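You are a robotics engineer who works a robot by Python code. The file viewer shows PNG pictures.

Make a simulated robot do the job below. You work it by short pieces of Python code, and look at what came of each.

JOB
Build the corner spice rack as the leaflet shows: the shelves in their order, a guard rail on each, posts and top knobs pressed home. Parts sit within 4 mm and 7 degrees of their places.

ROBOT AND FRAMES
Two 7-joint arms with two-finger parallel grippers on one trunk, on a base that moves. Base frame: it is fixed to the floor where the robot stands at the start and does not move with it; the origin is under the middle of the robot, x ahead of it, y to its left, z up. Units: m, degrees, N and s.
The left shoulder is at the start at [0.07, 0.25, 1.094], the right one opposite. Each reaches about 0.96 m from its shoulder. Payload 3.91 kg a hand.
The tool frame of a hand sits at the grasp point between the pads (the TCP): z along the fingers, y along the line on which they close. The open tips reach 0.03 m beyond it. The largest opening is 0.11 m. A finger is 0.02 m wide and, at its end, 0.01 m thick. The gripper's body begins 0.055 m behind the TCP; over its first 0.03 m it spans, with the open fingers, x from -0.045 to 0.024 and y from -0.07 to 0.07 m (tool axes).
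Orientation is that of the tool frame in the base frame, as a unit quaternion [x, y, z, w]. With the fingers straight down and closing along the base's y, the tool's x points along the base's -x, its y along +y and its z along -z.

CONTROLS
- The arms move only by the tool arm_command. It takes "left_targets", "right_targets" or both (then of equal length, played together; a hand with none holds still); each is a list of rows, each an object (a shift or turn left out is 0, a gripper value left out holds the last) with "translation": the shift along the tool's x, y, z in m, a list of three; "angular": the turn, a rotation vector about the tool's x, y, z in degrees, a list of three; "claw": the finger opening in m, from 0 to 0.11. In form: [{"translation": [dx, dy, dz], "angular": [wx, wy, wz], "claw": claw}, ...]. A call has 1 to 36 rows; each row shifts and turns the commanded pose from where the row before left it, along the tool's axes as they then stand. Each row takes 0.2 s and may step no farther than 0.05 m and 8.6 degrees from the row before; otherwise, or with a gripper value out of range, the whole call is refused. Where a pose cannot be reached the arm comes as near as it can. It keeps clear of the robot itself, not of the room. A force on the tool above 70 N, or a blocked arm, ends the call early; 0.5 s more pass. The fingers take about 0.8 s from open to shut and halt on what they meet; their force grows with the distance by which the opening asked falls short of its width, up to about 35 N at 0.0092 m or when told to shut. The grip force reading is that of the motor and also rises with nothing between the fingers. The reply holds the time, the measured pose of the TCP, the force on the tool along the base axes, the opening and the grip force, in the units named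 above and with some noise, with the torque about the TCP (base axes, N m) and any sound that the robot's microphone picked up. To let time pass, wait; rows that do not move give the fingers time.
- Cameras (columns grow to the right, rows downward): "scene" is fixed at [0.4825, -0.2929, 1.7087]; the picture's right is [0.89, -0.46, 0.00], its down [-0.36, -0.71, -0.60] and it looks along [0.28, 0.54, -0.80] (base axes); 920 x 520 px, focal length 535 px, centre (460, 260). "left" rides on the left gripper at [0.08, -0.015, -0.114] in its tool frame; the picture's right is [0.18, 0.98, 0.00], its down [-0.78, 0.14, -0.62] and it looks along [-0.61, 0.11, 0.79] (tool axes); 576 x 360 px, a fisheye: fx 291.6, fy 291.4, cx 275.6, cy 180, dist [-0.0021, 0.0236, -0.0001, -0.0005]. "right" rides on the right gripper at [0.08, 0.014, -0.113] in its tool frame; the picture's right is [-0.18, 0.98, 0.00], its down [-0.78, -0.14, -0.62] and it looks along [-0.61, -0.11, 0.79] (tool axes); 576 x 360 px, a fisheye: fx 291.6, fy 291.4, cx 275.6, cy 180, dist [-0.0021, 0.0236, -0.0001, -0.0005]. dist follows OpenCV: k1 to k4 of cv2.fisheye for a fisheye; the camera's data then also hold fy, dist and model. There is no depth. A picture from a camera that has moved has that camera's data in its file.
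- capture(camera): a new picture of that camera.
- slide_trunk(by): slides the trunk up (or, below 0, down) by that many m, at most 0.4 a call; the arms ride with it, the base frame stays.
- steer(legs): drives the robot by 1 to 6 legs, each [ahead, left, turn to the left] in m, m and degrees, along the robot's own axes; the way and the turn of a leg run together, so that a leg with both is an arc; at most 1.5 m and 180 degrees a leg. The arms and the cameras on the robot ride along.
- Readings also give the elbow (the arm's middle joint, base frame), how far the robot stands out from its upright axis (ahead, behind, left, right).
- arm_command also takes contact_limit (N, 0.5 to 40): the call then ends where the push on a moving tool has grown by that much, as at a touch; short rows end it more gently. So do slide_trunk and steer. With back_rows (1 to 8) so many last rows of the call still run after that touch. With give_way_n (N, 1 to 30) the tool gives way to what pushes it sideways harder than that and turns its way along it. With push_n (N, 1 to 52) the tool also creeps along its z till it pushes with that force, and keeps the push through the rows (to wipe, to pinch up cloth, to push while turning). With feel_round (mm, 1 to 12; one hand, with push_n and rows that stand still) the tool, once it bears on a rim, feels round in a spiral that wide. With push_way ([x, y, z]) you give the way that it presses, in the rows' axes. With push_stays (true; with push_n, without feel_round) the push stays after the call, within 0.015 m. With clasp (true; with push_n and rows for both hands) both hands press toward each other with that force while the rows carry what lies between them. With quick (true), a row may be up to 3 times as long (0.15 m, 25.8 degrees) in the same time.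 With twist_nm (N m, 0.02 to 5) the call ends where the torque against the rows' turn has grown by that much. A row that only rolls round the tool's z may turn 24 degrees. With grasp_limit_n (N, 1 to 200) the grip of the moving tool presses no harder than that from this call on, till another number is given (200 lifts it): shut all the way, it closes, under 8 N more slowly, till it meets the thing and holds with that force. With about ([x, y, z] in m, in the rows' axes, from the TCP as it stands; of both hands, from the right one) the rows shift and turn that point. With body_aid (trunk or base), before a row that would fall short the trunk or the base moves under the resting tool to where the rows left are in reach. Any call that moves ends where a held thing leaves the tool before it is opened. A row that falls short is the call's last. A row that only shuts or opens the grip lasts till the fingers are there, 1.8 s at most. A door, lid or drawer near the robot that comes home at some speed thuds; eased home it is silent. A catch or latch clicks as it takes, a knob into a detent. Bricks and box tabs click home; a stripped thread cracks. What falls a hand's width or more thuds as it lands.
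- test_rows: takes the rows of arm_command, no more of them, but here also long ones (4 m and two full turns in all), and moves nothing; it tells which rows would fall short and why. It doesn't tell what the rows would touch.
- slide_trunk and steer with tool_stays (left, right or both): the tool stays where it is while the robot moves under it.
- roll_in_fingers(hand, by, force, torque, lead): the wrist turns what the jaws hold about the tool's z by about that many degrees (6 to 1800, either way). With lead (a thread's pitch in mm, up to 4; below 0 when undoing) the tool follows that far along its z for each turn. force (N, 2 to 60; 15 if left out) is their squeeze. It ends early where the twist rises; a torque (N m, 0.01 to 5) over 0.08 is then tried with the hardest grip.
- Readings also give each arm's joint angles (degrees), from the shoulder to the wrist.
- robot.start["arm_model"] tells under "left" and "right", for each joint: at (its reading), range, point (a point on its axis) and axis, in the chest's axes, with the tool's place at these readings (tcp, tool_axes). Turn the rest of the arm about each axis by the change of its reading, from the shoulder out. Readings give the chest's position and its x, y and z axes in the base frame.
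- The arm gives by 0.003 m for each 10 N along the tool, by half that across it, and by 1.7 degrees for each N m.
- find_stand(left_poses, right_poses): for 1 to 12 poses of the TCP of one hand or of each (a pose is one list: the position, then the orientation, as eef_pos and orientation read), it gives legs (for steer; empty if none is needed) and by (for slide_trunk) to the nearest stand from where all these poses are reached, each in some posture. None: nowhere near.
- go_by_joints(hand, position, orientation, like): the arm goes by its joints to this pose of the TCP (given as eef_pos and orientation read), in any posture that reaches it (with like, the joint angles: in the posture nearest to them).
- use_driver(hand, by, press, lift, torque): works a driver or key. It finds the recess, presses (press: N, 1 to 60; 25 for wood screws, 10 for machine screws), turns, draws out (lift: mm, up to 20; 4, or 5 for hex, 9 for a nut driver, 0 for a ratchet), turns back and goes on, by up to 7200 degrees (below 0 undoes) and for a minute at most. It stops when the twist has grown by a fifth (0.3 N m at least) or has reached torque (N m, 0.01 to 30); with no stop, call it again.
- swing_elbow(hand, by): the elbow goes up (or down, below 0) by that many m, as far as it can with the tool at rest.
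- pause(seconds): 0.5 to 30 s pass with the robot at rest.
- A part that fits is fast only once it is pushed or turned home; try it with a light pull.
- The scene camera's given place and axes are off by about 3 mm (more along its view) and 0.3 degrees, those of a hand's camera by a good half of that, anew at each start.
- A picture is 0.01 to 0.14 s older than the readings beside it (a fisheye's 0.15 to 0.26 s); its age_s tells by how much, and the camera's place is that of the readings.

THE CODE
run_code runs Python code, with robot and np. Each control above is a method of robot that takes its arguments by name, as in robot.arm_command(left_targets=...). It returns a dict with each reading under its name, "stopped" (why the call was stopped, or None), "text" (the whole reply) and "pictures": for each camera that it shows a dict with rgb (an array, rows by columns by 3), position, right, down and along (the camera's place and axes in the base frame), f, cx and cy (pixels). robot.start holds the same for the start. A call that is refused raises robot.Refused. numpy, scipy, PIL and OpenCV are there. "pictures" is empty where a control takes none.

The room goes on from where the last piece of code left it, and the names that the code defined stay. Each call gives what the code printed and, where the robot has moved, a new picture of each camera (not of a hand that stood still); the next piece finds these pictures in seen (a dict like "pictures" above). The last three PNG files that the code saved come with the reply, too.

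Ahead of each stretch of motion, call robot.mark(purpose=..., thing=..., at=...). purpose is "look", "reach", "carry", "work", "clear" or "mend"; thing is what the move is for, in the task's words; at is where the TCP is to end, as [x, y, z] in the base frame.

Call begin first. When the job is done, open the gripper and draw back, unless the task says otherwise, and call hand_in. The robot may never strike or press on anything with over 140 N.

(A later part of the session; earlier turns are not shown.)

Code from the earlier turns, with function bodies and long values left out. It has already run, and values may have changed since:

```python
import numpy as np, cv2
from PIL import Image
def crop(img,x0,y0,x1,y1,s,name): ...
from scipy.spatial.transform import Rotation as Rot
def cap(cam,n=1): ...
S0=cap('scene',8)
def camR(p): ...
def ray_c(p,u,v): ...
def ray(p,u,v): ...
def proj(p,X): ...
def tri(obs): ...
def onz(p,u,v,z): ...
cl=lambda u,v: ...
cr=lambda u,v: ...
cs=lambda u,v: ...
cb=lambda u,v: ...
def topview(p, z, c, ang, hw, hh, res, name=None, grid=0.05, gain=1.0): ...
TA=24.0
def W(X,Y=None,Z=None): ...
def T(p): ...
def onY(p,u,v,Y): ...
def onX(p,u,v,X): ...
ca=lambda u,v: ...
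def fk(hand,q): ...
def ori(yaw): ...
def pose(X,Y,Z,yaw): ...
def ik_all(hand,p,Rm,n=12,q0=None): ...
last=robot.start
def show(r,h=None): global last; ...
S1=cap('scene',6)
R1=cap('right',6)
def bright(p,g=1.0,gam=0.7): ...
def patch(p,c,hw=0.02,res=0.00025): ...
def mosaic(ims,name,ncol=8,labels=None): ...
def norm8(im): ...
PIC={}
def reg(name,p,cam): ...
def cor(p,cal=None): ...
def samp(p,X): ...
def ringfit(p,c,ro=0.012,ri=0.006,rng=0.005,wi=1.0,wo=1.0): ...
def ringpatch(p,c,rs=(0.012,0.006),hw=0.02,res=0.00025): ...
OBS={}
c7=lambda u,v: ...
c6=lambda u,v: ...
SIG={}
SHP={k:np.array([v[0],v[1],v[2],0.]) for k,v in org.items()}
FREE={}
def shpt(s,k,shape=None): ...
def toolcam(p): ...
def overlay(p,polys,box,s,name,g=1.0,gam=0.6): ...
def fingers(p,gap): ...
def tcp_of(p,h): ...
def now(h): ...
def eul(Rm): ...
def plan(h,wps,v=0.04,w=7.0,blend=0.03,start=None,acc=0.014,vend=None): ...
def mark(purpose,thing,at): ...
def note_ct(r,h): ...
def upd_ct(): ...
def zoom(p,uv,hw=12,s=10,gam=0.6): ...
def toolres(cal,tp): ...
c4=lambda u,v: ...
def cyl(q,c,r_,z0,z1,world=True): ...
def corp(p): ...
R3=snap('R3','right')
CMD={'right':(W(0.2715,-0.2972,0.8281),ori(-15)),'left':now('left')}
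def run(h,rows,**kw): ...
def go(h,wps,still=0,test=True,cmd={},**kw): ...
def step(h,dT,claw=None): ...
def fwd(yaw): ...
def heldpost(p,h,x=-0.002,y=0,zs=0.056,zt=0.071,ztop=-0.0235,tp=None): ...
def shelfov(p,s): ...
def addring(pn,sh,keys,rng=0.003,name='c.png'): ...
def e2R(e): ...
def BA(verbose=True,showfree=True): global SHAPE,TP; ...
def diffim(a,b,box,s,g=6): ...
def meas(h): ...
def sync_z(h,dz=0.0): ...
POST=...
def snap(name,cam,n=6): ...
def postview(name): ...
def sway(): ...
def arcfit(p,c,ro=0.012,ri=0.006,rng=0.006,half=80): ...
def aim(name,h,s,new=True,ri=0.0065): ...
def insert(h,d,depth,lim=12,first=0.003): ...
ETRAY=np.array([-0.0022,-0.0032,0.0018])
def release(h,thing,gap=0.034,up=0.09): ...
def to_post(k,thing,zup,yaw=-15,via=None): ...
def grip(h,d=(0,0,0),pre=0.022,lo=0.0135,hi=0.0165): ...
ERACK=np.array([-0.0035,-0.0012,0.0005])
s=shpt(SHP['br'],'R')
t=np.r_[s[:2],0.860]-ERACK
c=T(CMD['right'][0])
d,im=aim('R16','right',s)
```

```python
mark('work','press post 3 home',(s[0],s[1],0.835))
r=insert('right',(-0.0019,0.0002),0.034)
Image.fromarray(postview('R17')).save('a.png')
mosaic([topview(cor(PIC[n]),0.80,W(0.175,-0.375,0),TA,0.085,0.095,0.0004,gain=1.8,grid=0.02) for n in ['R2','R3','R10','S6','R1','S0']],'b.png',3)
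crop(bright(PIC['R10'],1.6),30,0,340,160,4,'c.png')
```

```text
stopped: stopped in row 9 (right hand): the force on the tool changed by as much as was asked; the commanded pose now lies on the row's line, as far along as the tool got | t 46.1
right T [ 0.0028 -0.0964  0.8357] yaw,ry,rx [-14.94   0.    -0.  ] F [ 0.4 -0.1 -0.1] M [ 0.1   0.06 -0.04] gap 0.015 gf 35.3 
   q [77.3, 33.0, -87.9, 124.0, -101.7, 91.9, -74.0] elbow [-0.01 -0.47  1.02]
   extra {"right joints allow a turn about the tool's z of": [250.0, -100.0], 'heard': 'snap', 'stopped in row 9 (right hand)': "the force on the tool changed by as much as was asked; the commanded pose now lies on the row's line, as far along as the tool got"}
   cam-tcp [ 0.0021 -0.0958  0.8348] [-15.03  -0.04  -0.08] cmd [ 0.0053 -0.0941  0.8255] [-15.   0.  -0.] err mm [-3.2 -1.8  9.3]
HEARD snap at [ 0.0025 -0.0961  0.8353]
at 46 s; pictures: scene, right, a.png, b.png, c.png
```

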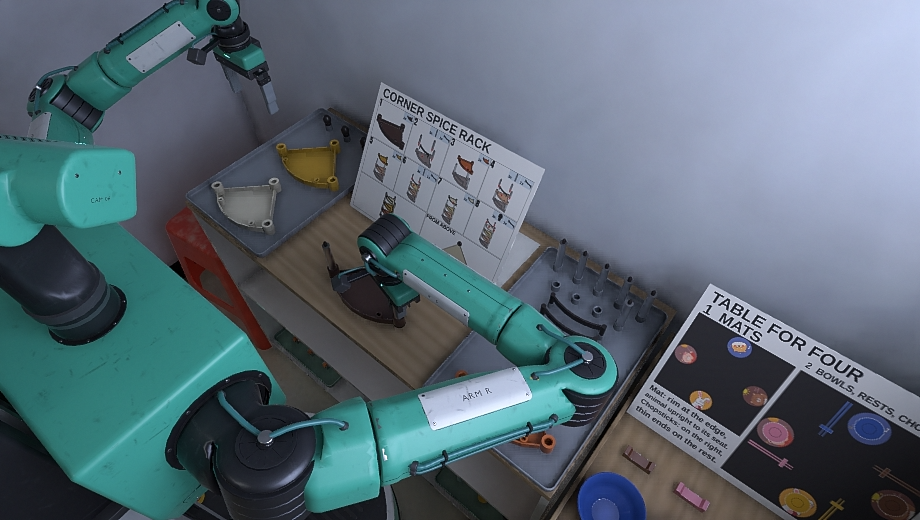

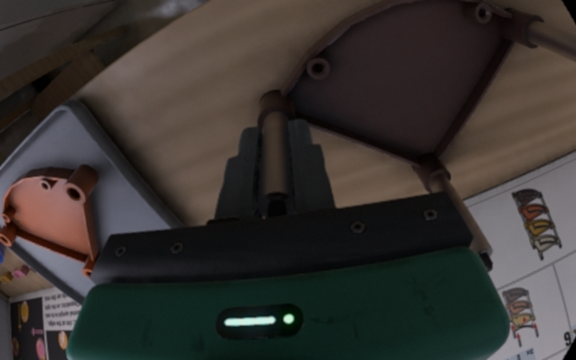

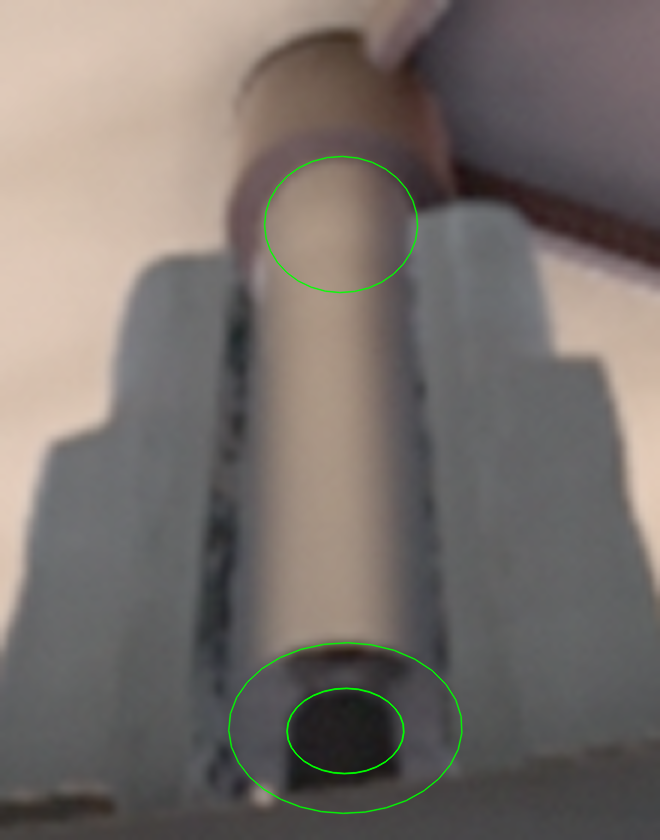

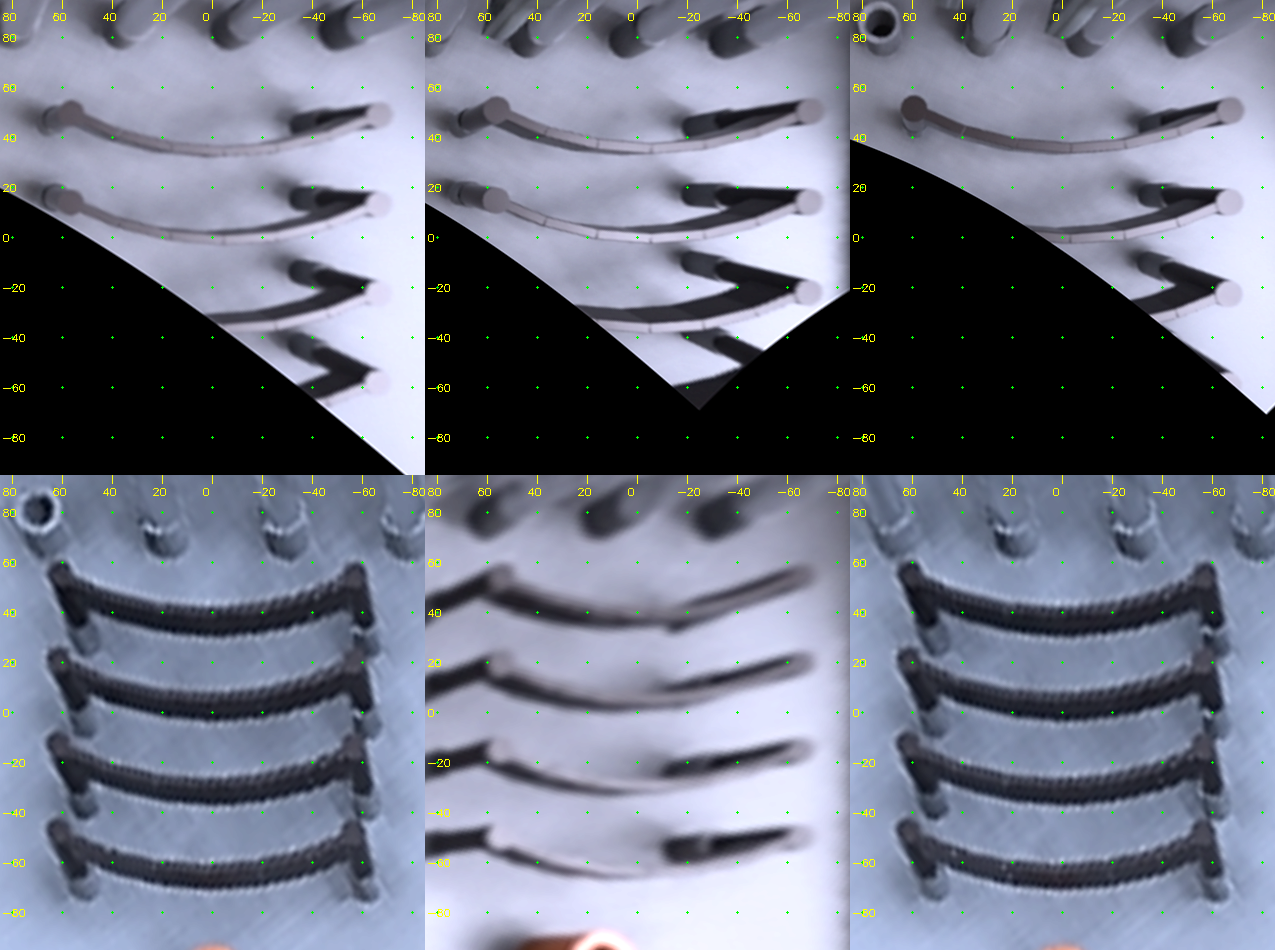

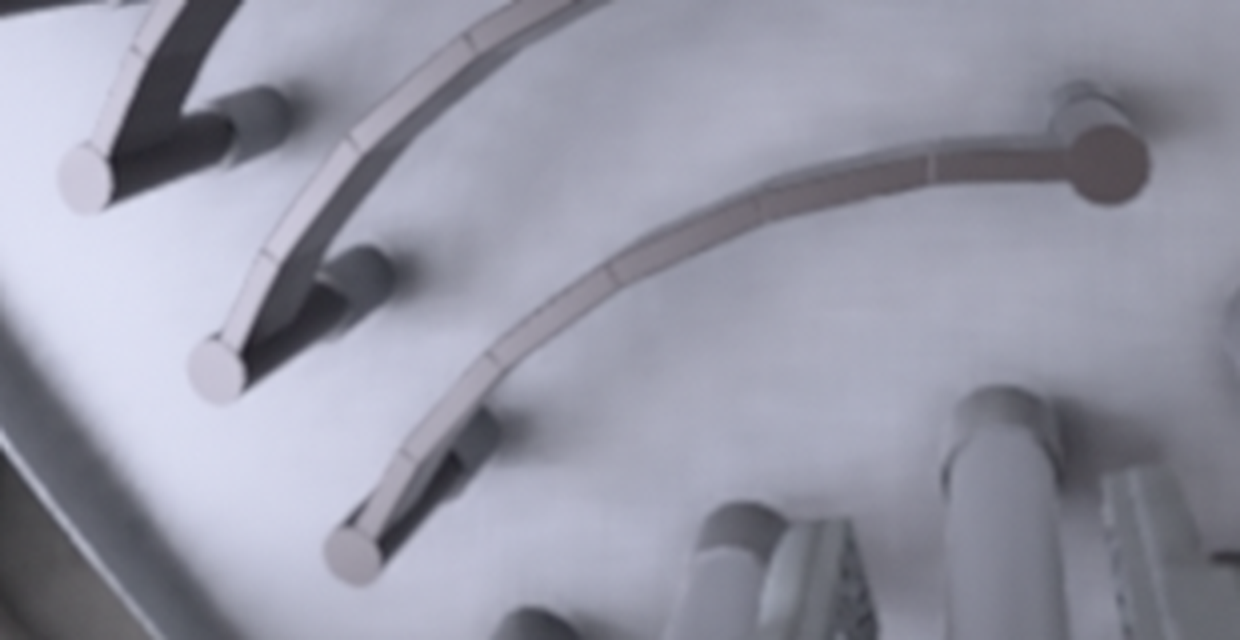

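```python
RX=[0.120,0.154,0.188,0.222]
ims=[];lab=[]
visr={'R2':'3l 3r 2l 2r 1r','R3':'3l 3r 2l 2r 1r','R10':'3l 3r 2r 1r','R15':'3r 2r'}
for pn,ks in visr.items():
    p=corp(PIC[pn])
    for k in ks.split():
        c=np.array([RX[int(k[0])]+0.002,-0.3765+(0.0587 if k[1]=='l' else -0.0587),0.807])
        c2=ringfit(p,c,0.005,0.002,rng=0.004,wi=0); OBS[(pn,'rail'+k)]=proj(p,W(c2)); SIG[(pn,'rail'+k)]=0.25; ims.append(ringpatch(p,c2,(0.005,))); lab.append(pn+k)
p=cor(S0)
for k,(u,v) in {'3l':(910,574),'3r':(1205,575),'2l':(909,660),'2r':(1205,660),'1l':(908,745),'1r':(1205,746),'0l':(908,830),'0r':(1205,831)}.items():
    c=np.array([0.175+(712.5-v)*0.0004,-0.375+(1062.5-u)*0.0004,0.80]); OBS[('S0','rail'+k)]=proj(p,W(c))
p=cor(R1)
for k,(u,v) in {'3l':(501,577),'3r':(803,576),'2l':(501,664),'2r':(803,663),'1l':(500,751),'1r':(803,749),'0l':(499,837),'0r':(803,836)}.items():
    c=np.array([0.175+(712.5-v)*0.0004,-0.375+(637.5-u)*0.0004,0.80]); OBS[('R1','rail'+k)]=proj(p,W(c)); SIG[('R1','rail'+k)]=0.6
mosaic(ims,'a.png',8,lab)
addring('R16','or','LAR',0.004,None)
SDP=[.7,.7,.7,.08,.08,.08]
BA()
```

```text
R16 orL [-0.0205 -0.2793  0.7892] [ 0.5 -1.5  0. ]
R16 orA [ 0.0738 -0.3765  0.7892] [-0.3 -2.5  0. ]
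R16 orR [-0.0215 -0.4712  0.7892] [ 0.6 -2.1  0. ]
scene [-0.28 -0.27 -0.62 -0.19  0.   -0.06] +- [1.6  1.74 1.31 0.09 0.08 0.06]
left [ 3.07  2.11  3.29 -0.02 -0.28 -0.05] +- [0.2  0.51 0.99 0.1  0.08 0.06]
right [ 0.02  0.24 -1.24  0.26 -0.13  0.11] +- [0.17 0.5  1.01 0.08 0.06 0.06]
shape [ 0.0955 -0.0193  0.0587 -0.0081] tp [ 24.   45.4  24.9 -64.6 -64.5   9.7  30.1   1. ] toolres 0.6
br [0.0023 0.     0.7858 0.8073] +- [0.0006 0.0004 0.0011 0.0704]
or [-0.0218 -0.3733  0.7899 -0.4066] +- [0.0006 0.0005 0.0012 0.087 ]
wh [-0.0059  0.3951  0.7887 -0.6949] +- [0.0007 0.0006 0.0012 0.0874]
ye [ 0.1818  0.3827  0.7893 -0.0375] +- [0.0008 0.0006 0.0012 0.079 ]
pb1 [ 0.3167 -0.3249  0.8583] +- [0.001  0.0007 0.0015]
pb2 [ 0.3154 -0.3749  0.8599] +- [0.0011 0.0009 0.0015]
pb3 [ 0.3154 -0.4246  0.8589] +- [0.0009 0.0009 0.0014]
pb4 [ 0.3151 -0.4743  0.8593] +- [0.0011 0.0009 0.0015]
pf0 [ 0.2701 -0.2995  0.8587] +- [0.0008 0.0005 0.0015]
pf1 [ 0.2701 -0.3498  0.8585] +- [0.0008 0.0007 0.0015]
pf2 [ 0.2693 -0.3994  0.859 ] +- [0.0008 0.0008 0.0014]
pf3 [ 0.2693 -0.4497  0.8591] +- [0.0008 0.0009 0.0013]
rail0l [ 0.1231 -0.3152  0.809 ] +- [0.001  0.0008 0.0017]
rail0r [ 0.1226 -0.433   0.81  ] +- [0.001  0.0009 0.0017]
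rail1l [ 0.1566 -0.3153  0.8093] +- [0.001  0.0008 0.0017]
rail1r [ 0.1557 -0.4325  0.8098] +- [0.0006 0.0007 0.0012]
rail2l [ 0.1903 -0.3155  0.8092] +- [0.0006 0.0005 0.0014]
rail2r [ 0.1898 -0.4327  0.8099] +- [0.0006 0.0007 0.0012]
rail3l [ 0.2244 -0.3155  0.8099] +- [0.0006 0.0005 0.0013]
rail3r [ 0.2238 -0.433   0.81  ] +- [0.0007 0.0007 0.0012]
S1 rms 0.10 {} 0
L0 rms 0.09 {} [-0.09  0.35  0.06 -0.03 -0.04 -0.03]
R0 rms 0.12 {} [ 0.11  0.26  0.25 -0.06  0.02 -0.  ]
L1 rms 0.13 {} [-0.38  0.11 -1.89  0.04 -0.07  0.02]
R1 rms 0.23 {'rail1r': [-0.0, -0.8]} [-1.01  0.   -1.56 -0.01 -0.06 -0.02]
S0 rms 0.15 {} 0
R2 rms 0.29 {'rail1r': [0.1, 1.2]} [ 1.17  0.08  0.63 -0.02  0.05 -0.03]
R5 rms 0.13 {} [-0.24 -0.    1.28  0.02 -0.14  0.02]
R6 rms 0.09 {} [ 0.73 -0.61  0.29  0.1   0.02  0.02]
R3 rms 0.07 {} [-0.1   0.51 -0.35 -0.02 -0.02  0.  ]
R10 rms 0.14 {} [ 0.35 -0.46  0.39  0.01  0.03 -0.02]
R15 rms 0.11 {} [-0.67 -0.3   0.19  0.01 -0.02 -0.  ]
R16 rms 0.34 {'orA': [0.7, 0.3]} [ 0.71 -0.47 -0.56  0.02  0.04  0.01]
at 46 s; pictures: a.png
```

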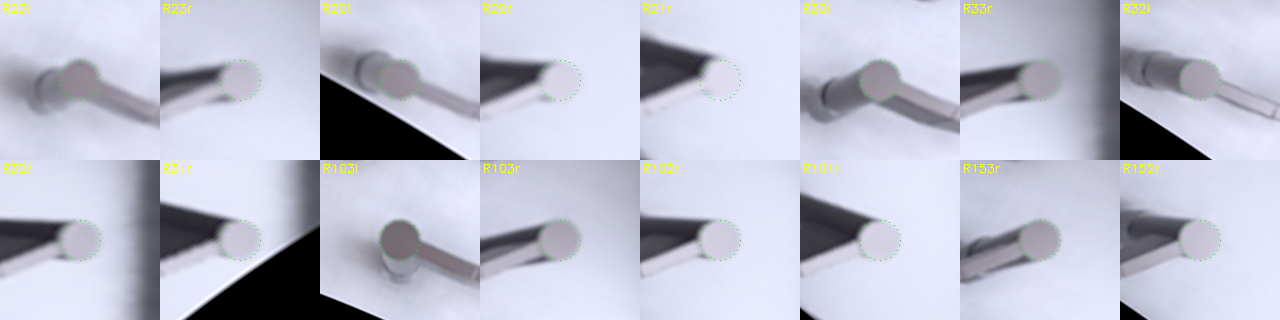

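```python
RAIL=[np.array([0.1225+0.0338*i,-0.3741-0.0001*i,0.8097,-0.3]) for i in range(4)]
def railpts(c):
    R_=0.129; a0=np.arcsin(0.0587/R_); a=np.linspace(-a0,a0,8)
    out=[]
    for dr,dz in [(-.002,-0.002),(.002,-0.002),(-.002,-0.016),(.002,-0.016)]:
        out.append(np.c_[R_*np.cos(a0)-(R_+dr)*np.cos(a),(R_+dr)*np.sin(a),np.full(8,dz)])
    b=np.linspace(0,2*np.pi,25)
    for sg in (-1,1):
        for r_,dz in [(.005,0),(.005,-0.036),(.0025,-0.046)]:
            out.append(np.c_[r_*np.cos(b),sg*0.0587+r_*np.sin(b),np.full(25,dz)])
    Rz=Rot.from_euler('z',c[3],degrees=True).as_matrix()
    return [o@Rz.T+c[:3] for o in out]
def railov(p,c): return [proj(corp(p),W(o)) for o in railpts(c)]
overlay(R3,railov(R3,RAIL[3])+railov(R3,RAIL[1]),(0,0,260,190),5,'b.png',g=1.5)
release('right','post 3')
ERAIL=np.array([-0.0012,-0.0015,0.0008])
def to_rail(i,thing,zup):
    c=T(CMD['right'][0]); g=np.array([RAIL[i][0]-0.0139,RAIL[i][1],0.821]); t=g-ERAIL
    mark('reach',thing,g)
    return go('right',[((c[0],c[1],zup),CMD['right'][1]),((t[0],t[1],max(0.89,zup-0.09)),-90.3,0.022),(t,-90.3)],blend=[0.025,0.04],still=1,v=0.045,w=8,vend=0.009)
r=to_rail(0,'guard rail 1',0.94)
p=snap('R18','right'); print(meas('right'))
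overlay(p,railov(p,RAIL[0])+railov(p,RAIL[1])+fingers(p,0.024),(200,0,420,230),5,'a.png',g=1.5);
```

```text
stopped: None | t 46.7
right T [ 0.0019 -0.096   0.8355] yaw,ry,rx [-14.94   0.11   0.04] F [ 0.8 -0.2  0.8] M [0. 0. 0.] gap 0.034 gf 0.0 
   q [77.2, 33.1, -87.9, 124.1, -101.7, 91.9, -74.0] elbow [-0.01 -0.47  1.02]
   extra {'left_mean force': [0.16, 0.05, -0.23], 'right_mean force': [0.04, -0.31, 0.07], "right joints allow a turn about the tool's z of": [250.0, -100.0]}
   cam-tcp [ 0.0018 -0.0972  0.8346] [-15.06   0.13  -0.1 ] cmd [ 0.0053 -0.0941  0.8345] [-15.   0.  -0.] err mm [-3.5 -3.1  0.2]
stopped: None | t 51.0
right T [ 0.1079 -0.3755  0.8216] yaw,ry,rx [-89.76   0.    -0.  ] F [-0.4  0.1  0.4] M [ 0.    0.   -0.02] gap 0.0233 gf 0.0 
   q [75.2, 65.0, -83.6, 109.4, -98.4, 85.3, -45.4] elbow [-0.17 -0.62  1.05]
   extra {"right joints allow a turn about the tool's z of": [220.0, -120.0]}
   cam-tcp [ 0.1102 -0.3763  0.8216] [-89.82   0.02  -0.03] cmd [ 0.1098 -0.3726  0.8202] [-90.3   0.   -0. ] err mm [ 0.4 -3.7  1.4]
[ 0.1091 -0.3759  0.8216]
at 51 s; pictures: scene, right, b.png, a.png
```

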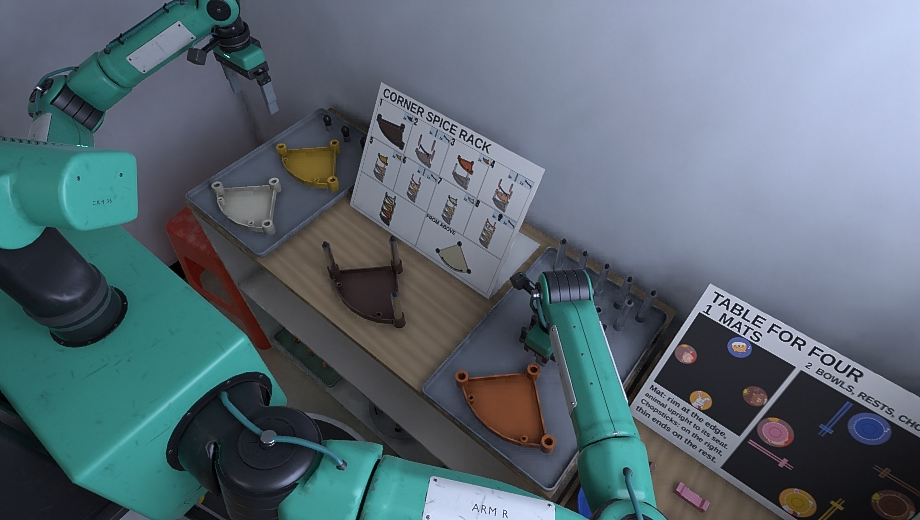

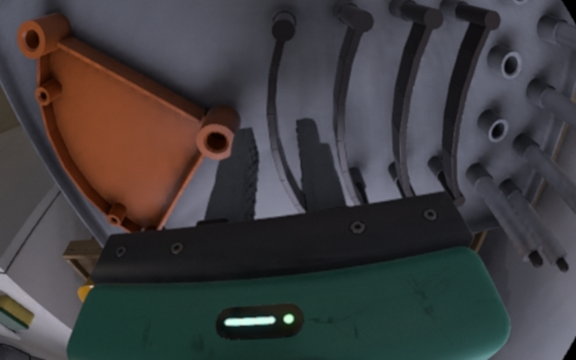

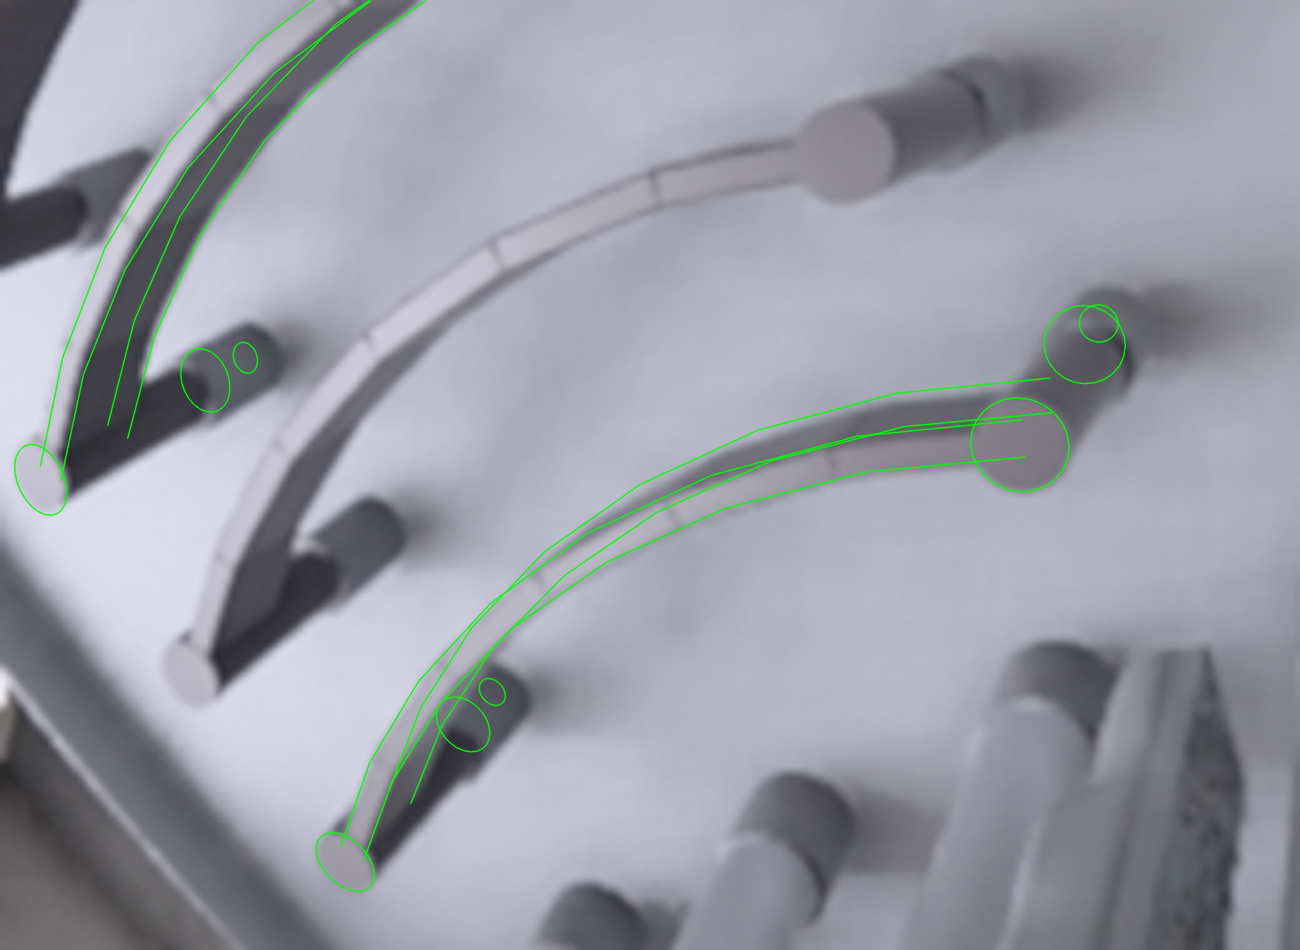

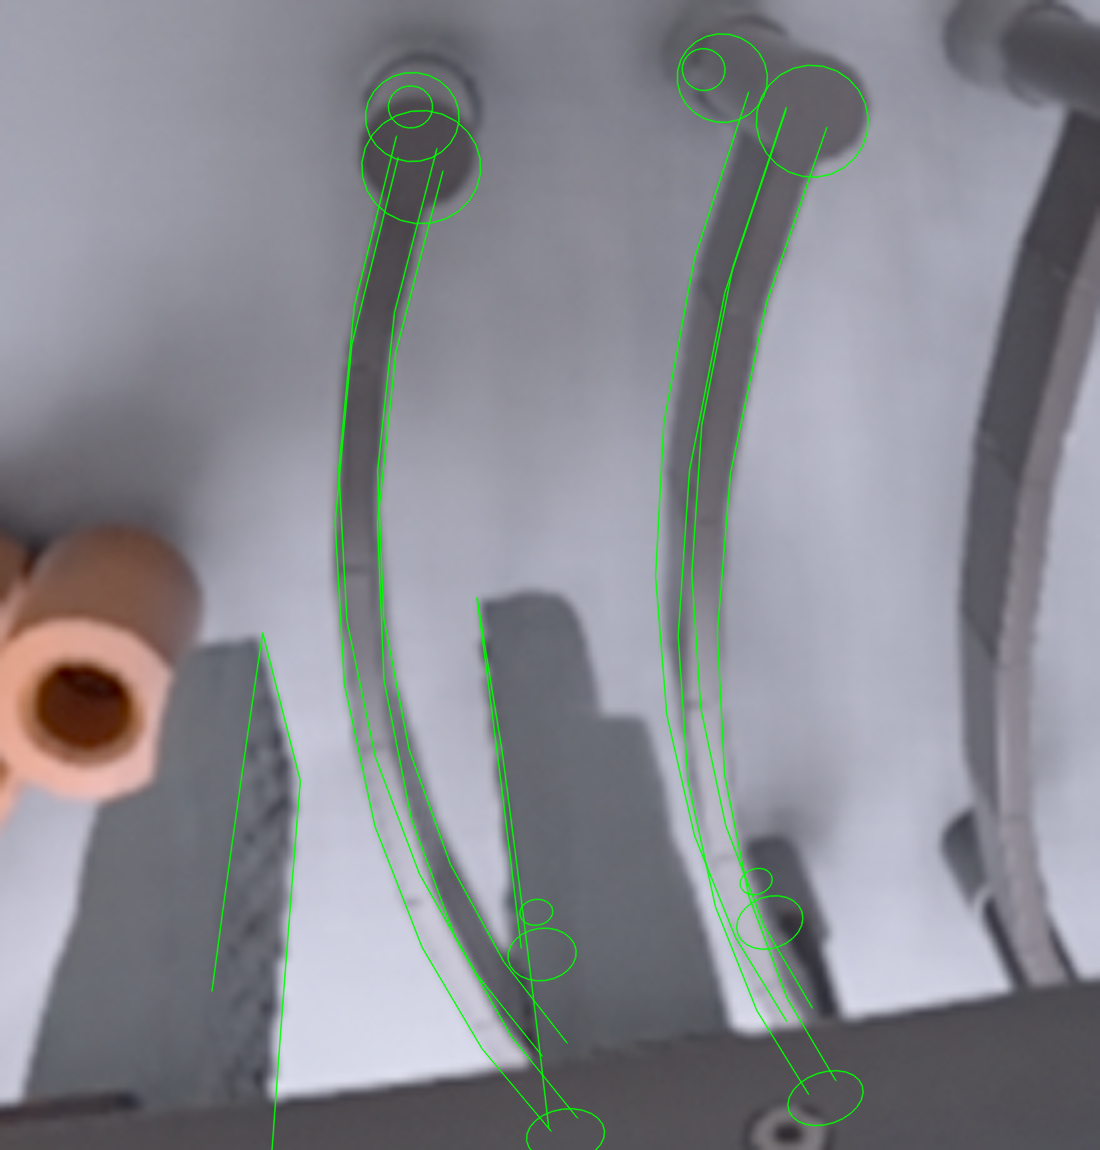

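```python
addring('R18','or','LAlr',0.004,None)
p=cor(PIC['R18'])
for i in range(4):
    c=FREE['rail%dl'%i]; c2=ringfit(p,c,0.005,0.002,rng=0.003,wi=0); print(i,c2,c2-c)
    if i<1: OBS[('R18','rail%dl'%i)]=proj(p,W(c2))
BA(showfree=False)
def tool_on(p,uv,z):
    o,d=ray(toolcam(p),*uv); return o+d*(z-o[2])/d[2]
def leg_in_hand(pn,zt):
    p=PIC[pn]; q=cor(p); P_,Rm=tcp_of(p,p['cam']); c=T(P_+Rm@np.array([0.0587,0.0142,zt]))
    c2=ringfit(q,c,0.005,0.002,rng=0.004,wi=0); return Rm.T@(W(c2)-P_),c2
print(leg_in_hand('R18',0.012))
r=run('right',[{**step('right',(0.0002,0.0022,0),0.014),'angular':[0,0,0.4]},{'claw':0.0}])
p=snap('R19','right'); print(meas('right'),leg_in_hand('R19',meas('right')[2]-0.8097))
overlay(p,railov(p,RAIL[0]),(200,0,420,230),5,'a.png',g=1.5);
```

```text
R18 orL [-0.0213 -0.2767  0.7899] [-0.2  1.   0. ]
R18 orA [ 0.0737 -0.3725  0.7899] [-0.   1.5  0. ]
R18 orl [-0.0414 -0.314   0.7818] [-0.7  0.5  0. ]
R18 orr [-0.0419 -0.4313  0.7818] [-0.4  0.5  0. ]
0 [ 0.1227 -0.3142  0.809 ] [-0.0004  0.0009  0.    ]
1 [ 0.1569 -0.3143  0.8093] [0.0003 0.0009 0.    ]
2 [ 0.1912 -0.3144  0.8092] [0.0009 0.001  0.    ]
3 [ 0.2249 -0.3144  0.8099] [0.0005 0.0011 0.    ]
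scene [-0.15 -0.51 -0.21 -0.2  -0.01 -0.05] +- [1.53 1.73 1.23 0.09 0.08 0.06]
left [ 3.06  2.18  3.54  0.01 -0.27 -0.04] +- [0.2  0.5  0.89 0.09 0.08 0.06]
right [-0.01  0.33 -1.01  0.3  -0.13  0.13] +- [0.17 0.49 0.9  0.07 0.06 0.05]
shape [ 0.0955 -0.0194  0.0586 -0.0078] tp [ 23.9  45.3  24.9 -64.5 -64.4   9.6  30.1   1. ] toolres 0.59
br [0.0024 0.0001 0.7856 0.8002] +- [0.0005 0.0003 0.001  0.0692]
or [-0.0217 -0.3731  0.7896 -0.3403] +- [0.0005 0.0005 0.001  0.0789]
wh [-0.0059  0.3952  0.7886 -0.6988] +- [0.0007 0.0006 0.0012 0.0866]
ye [ 0.1819  0.3828  0.7891 -0.0374] +- [0.0007 0.0005 0.0011 0.0779]
S1 rms 0.09 {} 0
L0 rms 0.10 {} [-0.02  0.41 -0.01 -0.03 -0.04 -0.03]
R0 rms 0.11 {} [ 0.24  0.24  0.31 -0.07  0.02 -0.02]
L1 rms 0.12 {} [-0.4   0.13 -1.87  0.03 -0.06  0.02]
R1 rms 0.23 {'rail1r': [-0.0, -0.8]} [-0.94 -0.01 -1.47 -0.02 -0.06 -0.03]
S0 rms 0.16 {} 0
R2 rms 0.29 {'rail1r': [0.1, 1.2]} [ 1.27 -0.02  0.67 -0.01  0.05 -0.04]
R5 rms 0.13 {} [-0.27  0.03  1.24  0.02 -0.13  0.01]
R6 rms 0.09 {} [ 0.7  -0.59  0.24  0.11  0.03  0.  ]
R3 rms 0.07 {} [ 0.01  0.4  -0.38 -0.02 -0.02  0.  ]
R10 rms 0.14 {} [ 0.46 -0.61  0.39  0.01  0.04 -0.02]
R15 rms 0.11 {} [-0.54 -0.47  0.18  0.01 -0.01  0.  ]
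R16 rms 0.36 {'orA': [0.8, 0.3]} [ 0.82 -0.61 -0.67  0.01  0.05 -0.01]
R18 rms 0.17 {} [ 0.28  0.77  0.31  0.01 -0.    0.11]
(array([0.0616, 0.0138, 0.012 ]), array([ 0.1227, -0.3142,  0.8096]))
stopped: None | t 51.7
right T [ 0.1099 -0.3739  0.8232] yaw,ry,rx [-90.33  -0.06  -0.1 ] F [ 0.7 -3.1 -0.1] M [-0.08 -0.06  0.1 ] gap 0.0038 gf 34.8 
   q [75.3, 64.7, -83.6, 109.5, -98.5, 85.5, -44.6] elbow [-0.17 -0.62  1.05]
   extra {"right joints allow a turn about the tool's z of": [210.0, -120.0]}
   cam-tcp [ 0.1099 -0.3744  0.8229] [-90.22  -0.19  -0.12] cmd [ 0.11   -0.3704  0.8202] [-90.7   0.   -0. ] err mm [-0.1 -4.   2.7]
[ 0.1099 -0.3742  0.823 ] (array([0.0592, 0.0136, 0.0133]), array([ 0.1239, -0.3151,  0.8096]))
at 52 s; pictures: scene, right, a.png
```

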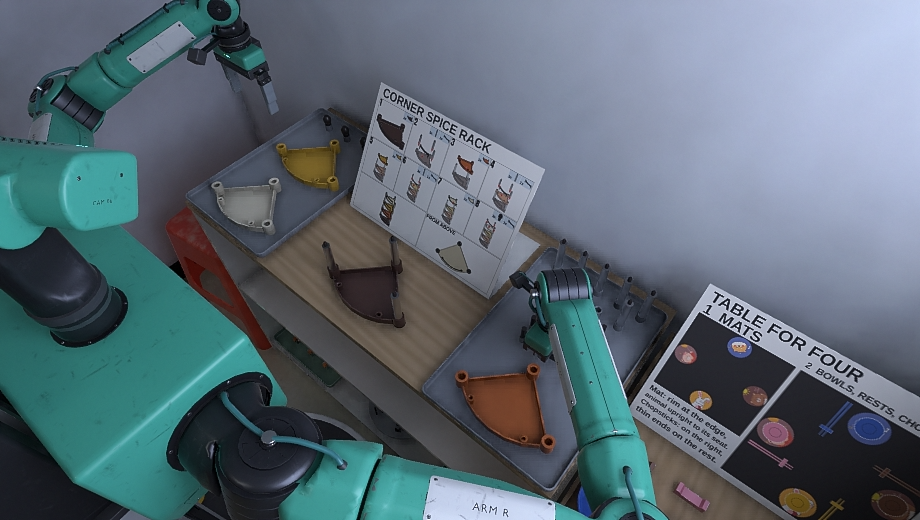

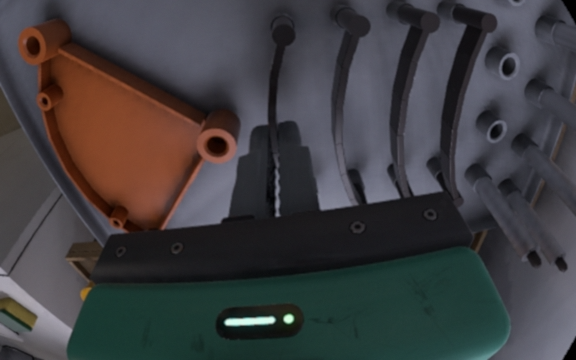

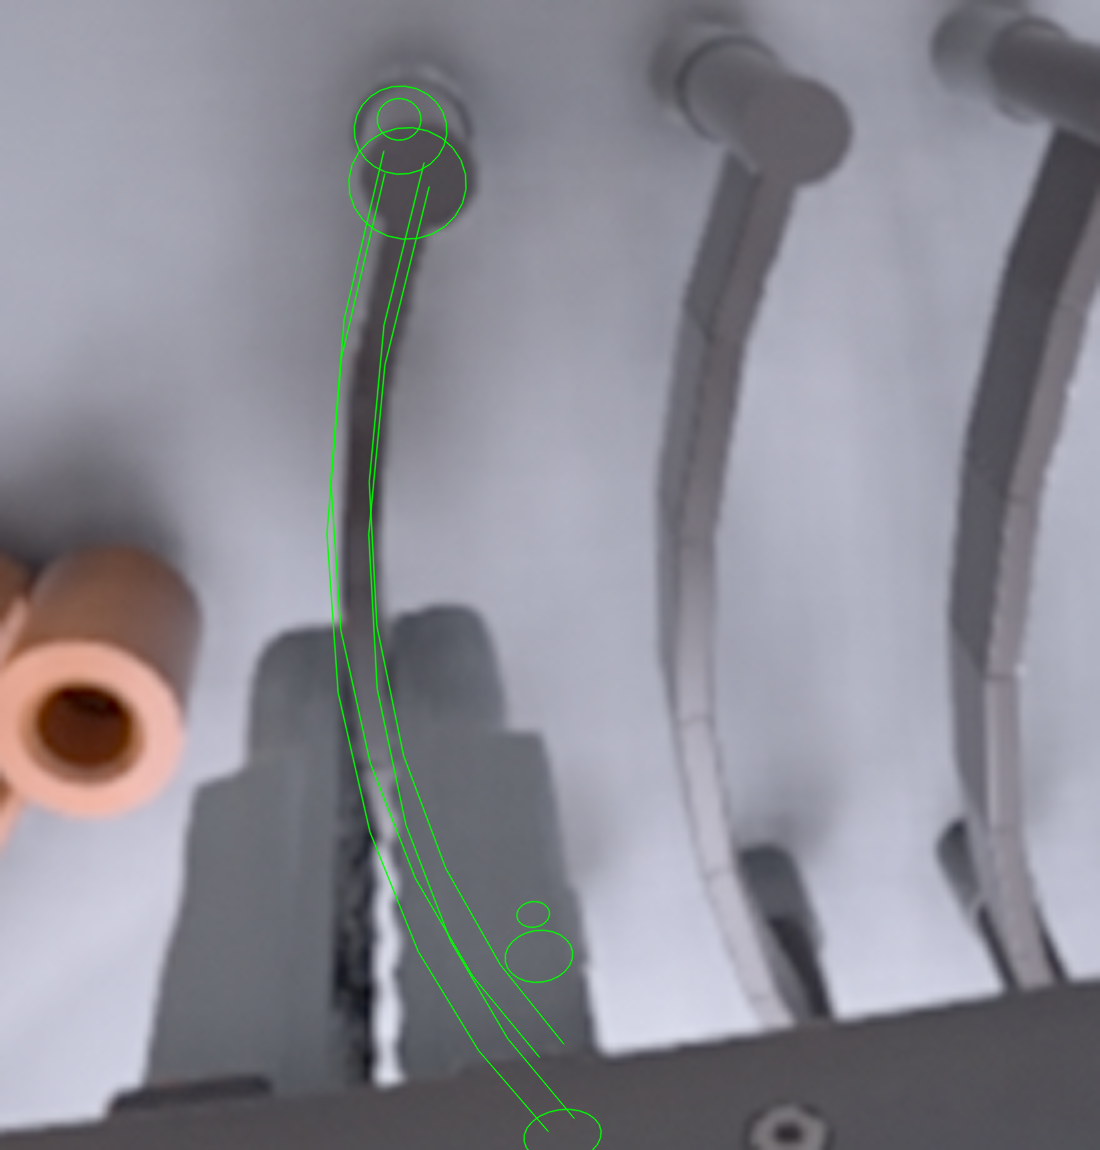

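```python
S8=snap('S8','scene',12)
def shift(pa,pb,c,hw=0.012,c2=None):
    A=patch(cor(pa),c,hw,0.0004).mean(-1); B=patch(cor(pb),c if c2 is None else c2,hw+0.006,0.0004).mean(-1)
    m=cv2.matchTemplate(B,A,cv2.TM_CCOEFF_NORMED); m2=cv2.resize(m,None,fx=8,fy=8,interpolation=cv2.INTER_CUBIC)
    j,i=np.unravel_index(np.argmax(m2),m2.shape); n=(m2.shape[0]-1)/2
    return np.array([-(j-n),-(i-n)])*0.0004/8*1e3,round(float(m.max()),2)
for k in 'lr': print(k,shpt(SHP['br'],k),shift(S1,S8,shpt(SHP['br'],k)))
mosaic([topview(cor(p),0.7778,W(0.03,0,0),TA,0.13,0.1,0.0004,gain=3,grid=0.02) for p in (S1,S8)]+[topview(cor(S8),0.868,W(0.03,0,0),TA,0.13,0.1,0.0004,gain=2,grid=0.02)],'a.png',2)
```

```text
l [-0.0178  0.0585  0.7778] (array([ 0.525, -0.675]), 0.88)
r [-0.0162 -0.0587  0.7778] (array([-0.875,  0.175]), 0.69)
at 52 s; pictures: a.png
```

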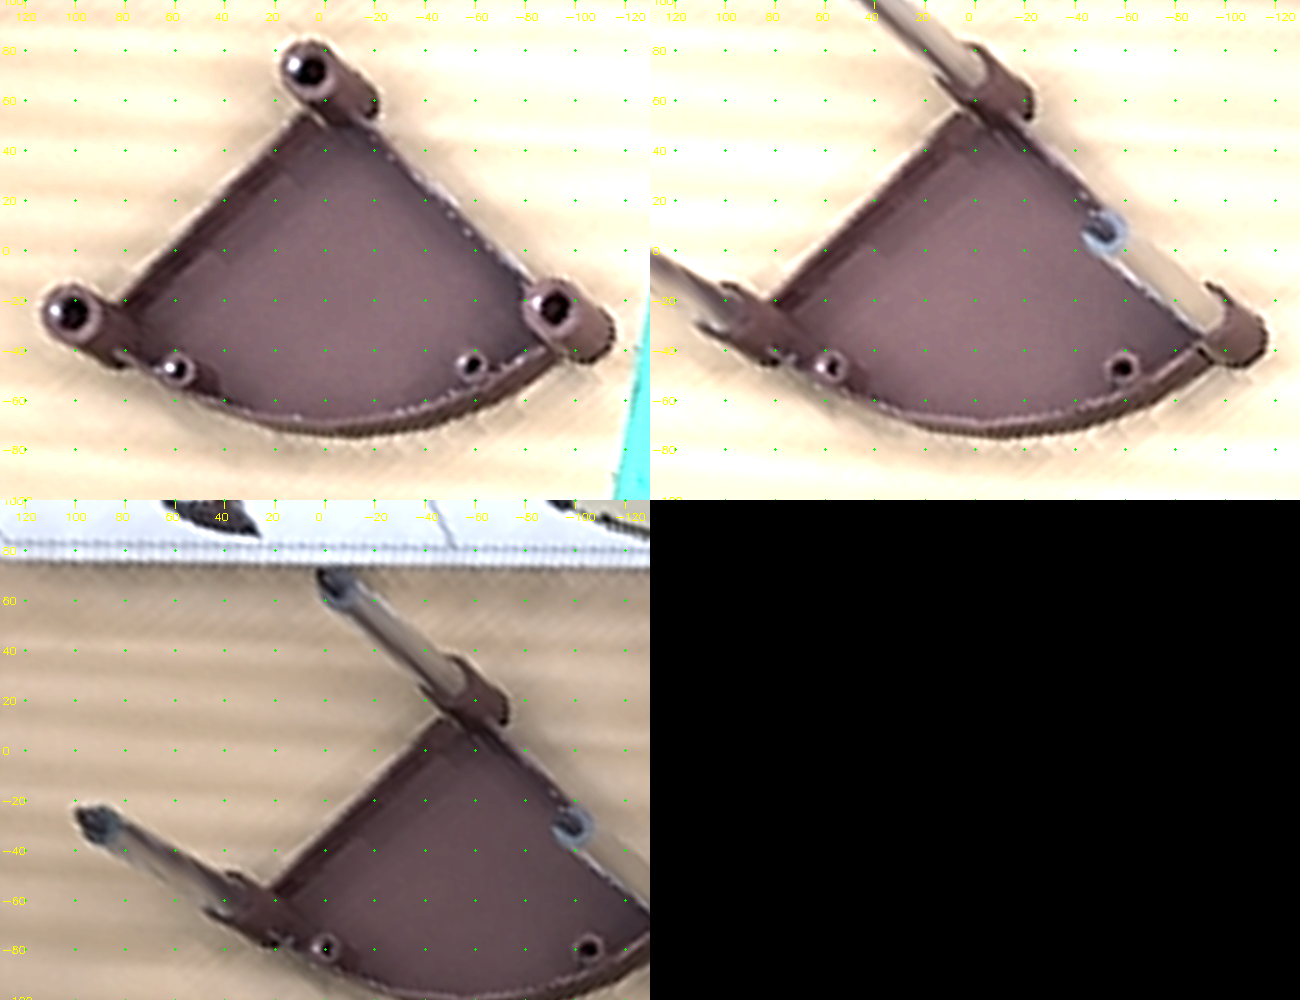

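```python
p=cor(PIC['R17'])
for k in 'lr': print(k,ringfit(p,shpt(SHP['br'],k),0.0068,0.0035,rng=0.003))
RACK=np.array([0.0022,-0.0004,0.7856,0.2])
mid=(shpt(RACK,'l')+shpt(RACK,'r'))/2
g=np.array([mid[0]-0.0138,mid[1]-0.0005,0.850]); E=np.array([-0.003,-0.002,0.0005]); t=g-E; c=T(CMD['right'][0]); yw=-90+RACK[3]-0.3
mark('carry','guard rail 1 to the brown shelf',(g[0],g[1],0.826))
r=go('right',[((c[0],c[1],0.885),CMD['right'][1]),((-0.075,-0.17,0.885),yw),((-0.05,t[1],0.88),yw),(t,yw)],blend=[0.035,0.08,0.02],still=1,vend=0.008)
p=snap('R20','right'); print(meas('right'),leg_in_hand('R20',0.0133))
def railaim(pn,zt,rack,show_=True):
    p=PIC[pn]; q=cor(p); P_,Rm=tcp_of(p,p['cam']); lg,_=leg_in_hand(pn,zt); s=shpt(rack,'l')
    ax=T(P_+Rm@(lg+[0,0,0.045])); print('leg in hand',lg,'pin',ax,'socket expected',s,'diff',np.round((s-ax)*1e3,1))
    a=norm8(patch(q,s,0.016,0.00005)); b=a.copy()
    for c,r_,col in [(s,0.0068,(0,255,0)),(s,0.0035,(0,255,0)),(ax,0.0025,(255,0,0))]:
        cv2.circle(b,(int(320-(c[1]-s[1])/0.00005),int(320-(c[0]-s[0])/0.00005)),int(r_/0.00005),col,1,cv2.LINE_AA)
    mosaic([a,b],'b.png')
railaim('R20',0.0133,RACK)
overlay(p,shelfov(p,RACK),(220,0,500,230),4,'a.png',g=2);
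```

```text
l [-0.0166  0.0582  0.7778]
r [-0.0173 -0.0596  0.7778]
stopped: None | t 56.0
right T [-0.031  -0.      0.8488] yaw,ry,rx [-89.76  -0.09  -0.35] F [-0.7  0.1 -0.1] M [ 0.01 -0.02 -0.01] gap 0.0038 gf 35.2 
   q [77.7, 17.3, -87.4, 120.3, -100.9, 95.2, 12.5] elbow [ 0.02 -0.36  1.01]
   extra {"right joints allow a turn about the tool's z of": [160.0, -180.0]}
   cam-tcp [-0.0318 -0.0013  0.8505] [-89.87  -0.09  -0.24] cmd [-0.028   0.001   0.8495] [-90.1   0.   -0. ] err mm [-3.8 -2.4  1. ]
[-0.0314 -0.0007  0.8496] (array([0.059 , 0.0143, 0.0133]), array([-0.0173,  0.0583,  0.8361]))
leg in hand [0.059  0.0143 0.0133] pin [-0.0172  0.058   0.7911] socket expected [-0.0174  0.0581  0.7778] diff [ -0.2   0.1 -13.3]
at 56 s; pictures: scene, right, b.png, a.png
```

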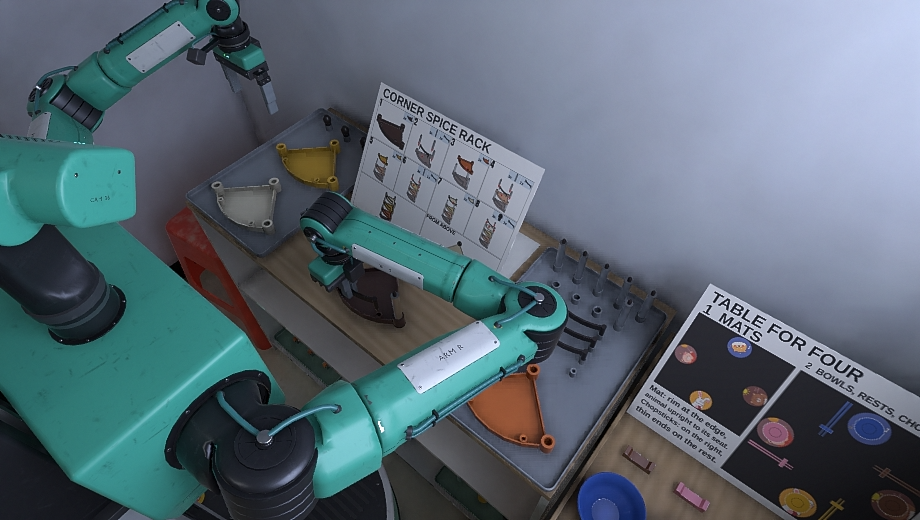

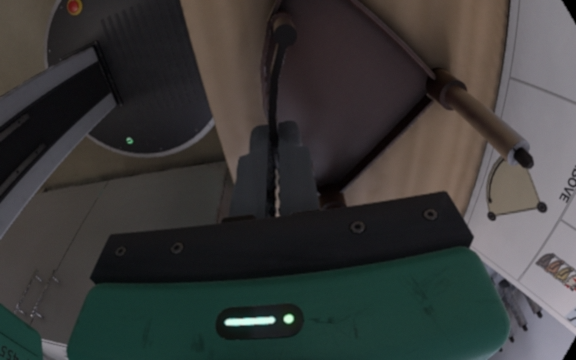

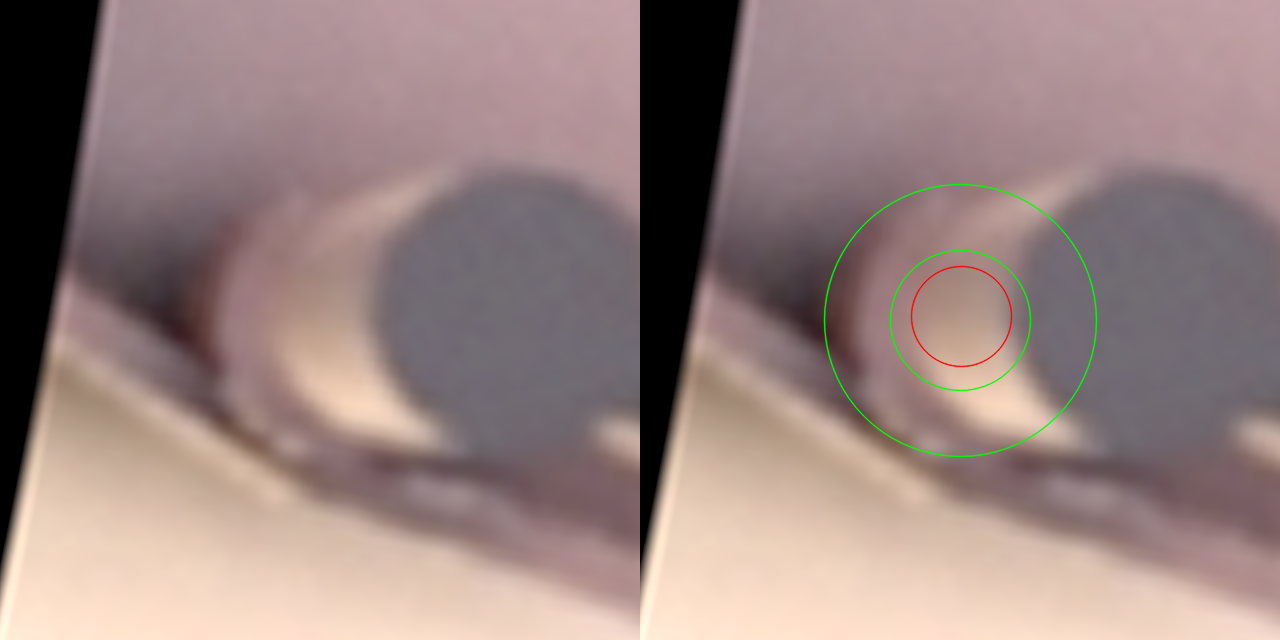

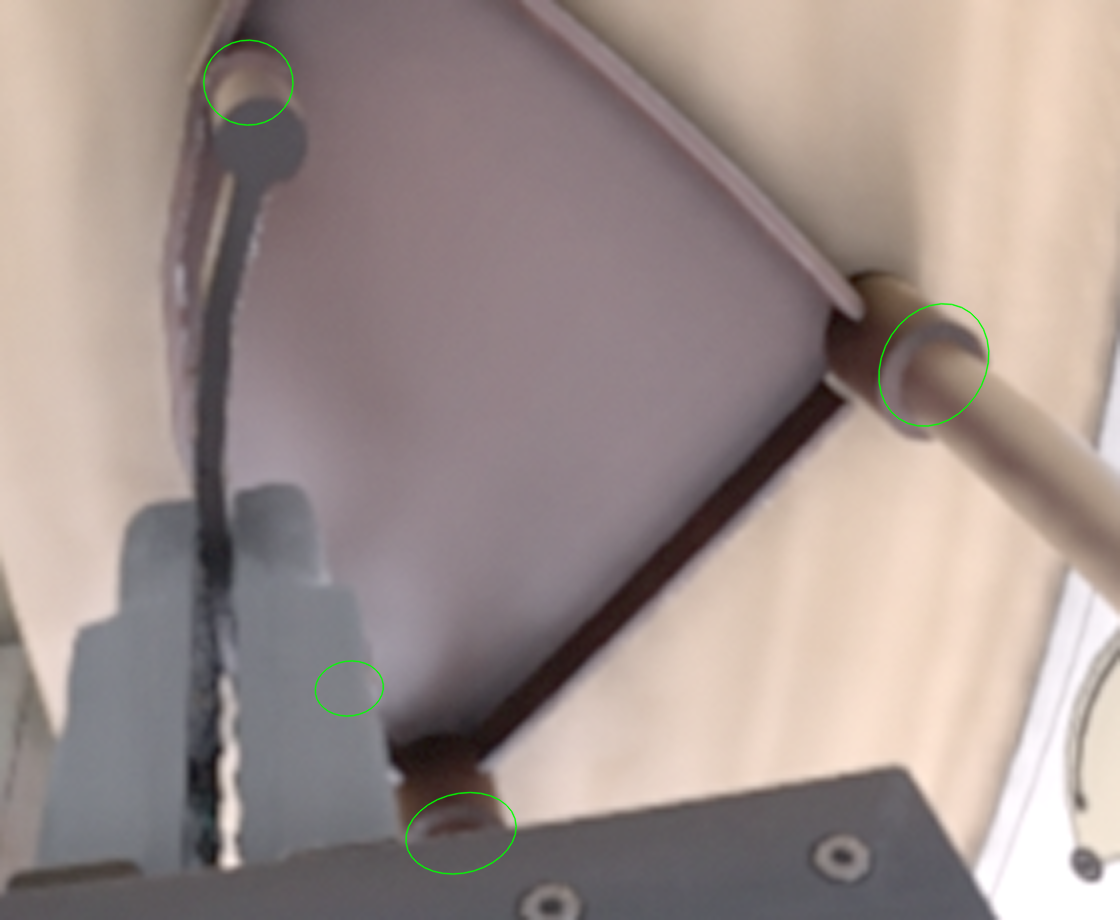

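```python
def insert(h,d,depth,lim=12,first=0.003,dyaw=0.0):
    n=int(np.ceil((depth-first)/0.004)); 
    r=run(h,[{**step(h,(d[0],d[1],-first)),'angular':[0,0,-float(dyaw)]}]+[{'translation':[0,0,(depth-first)/n]}]*n,contact_limit=lim)
    if r['stopped']: sync_z(h,-max(0,last[h+'_ft_force'][2])*0.00033)
    print('HEARD',r.get('heard'),'at',meas(h)); return r
mark('work','seat guard rail 1 in its sockets',(g[0],g[1]-0.0015,0.826))
r=insert('right',(-0.0004,-0.0014),0.033,lim=6,dyaw=-0.4)
p=snap('R21','right'); railaim('R21',0.0133,RACK); S9=snap('S9','scene',8)
overlay(S9,[],(310,230,430,340),9,'a.png',g=2);
```

```text
stopped: stopped in row 6 (right hand): the force on the tool changed by as much as was asked; the commanded pose now lies on the row's line, as far along as the tool got | t 57.8
right T [-0.0319 -0.0044  0.8341] yaw,ry,rx [-90.17  -0.1    0.06] F [-1.   0.4  2.5] M [0.11 0.01 0.09] gap 0.0038 gf 35.0 
   q [76.5, 18.1, -88.5, 120.4, -102.8, 94.2, 12.3] elbow [ 0.02 -0.37  1.  ]
   extra {"right joints allow a turn about the tool's z of": [160.0, -180.0], 'stopped in row 6 (right hand)': "the force on the tool changed by as much as was asked; the commanded pose now lies on the row's line, as far along as the tool got"}
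   cam-tcp [-0.0317 -0.0042  0.8363] [-90.26  -0.18  -0.08] cmd [-0.0284 -0.0004  0.8165] [-90.5   0.   -0. ] err mm [-3.3 -3.8 19.8]
HEARD None at [-0.0318 -0.0043  0.8352]
leg in hand [0.059  0.0142 0.0133] pin [-0.0172  0.0547  0.7769] socket expected [-0.0174  0.0581  0.7778] diff [-0.2  3.5  0.9]
at 58 s; pictures: scene, right, b.png, a.png
```

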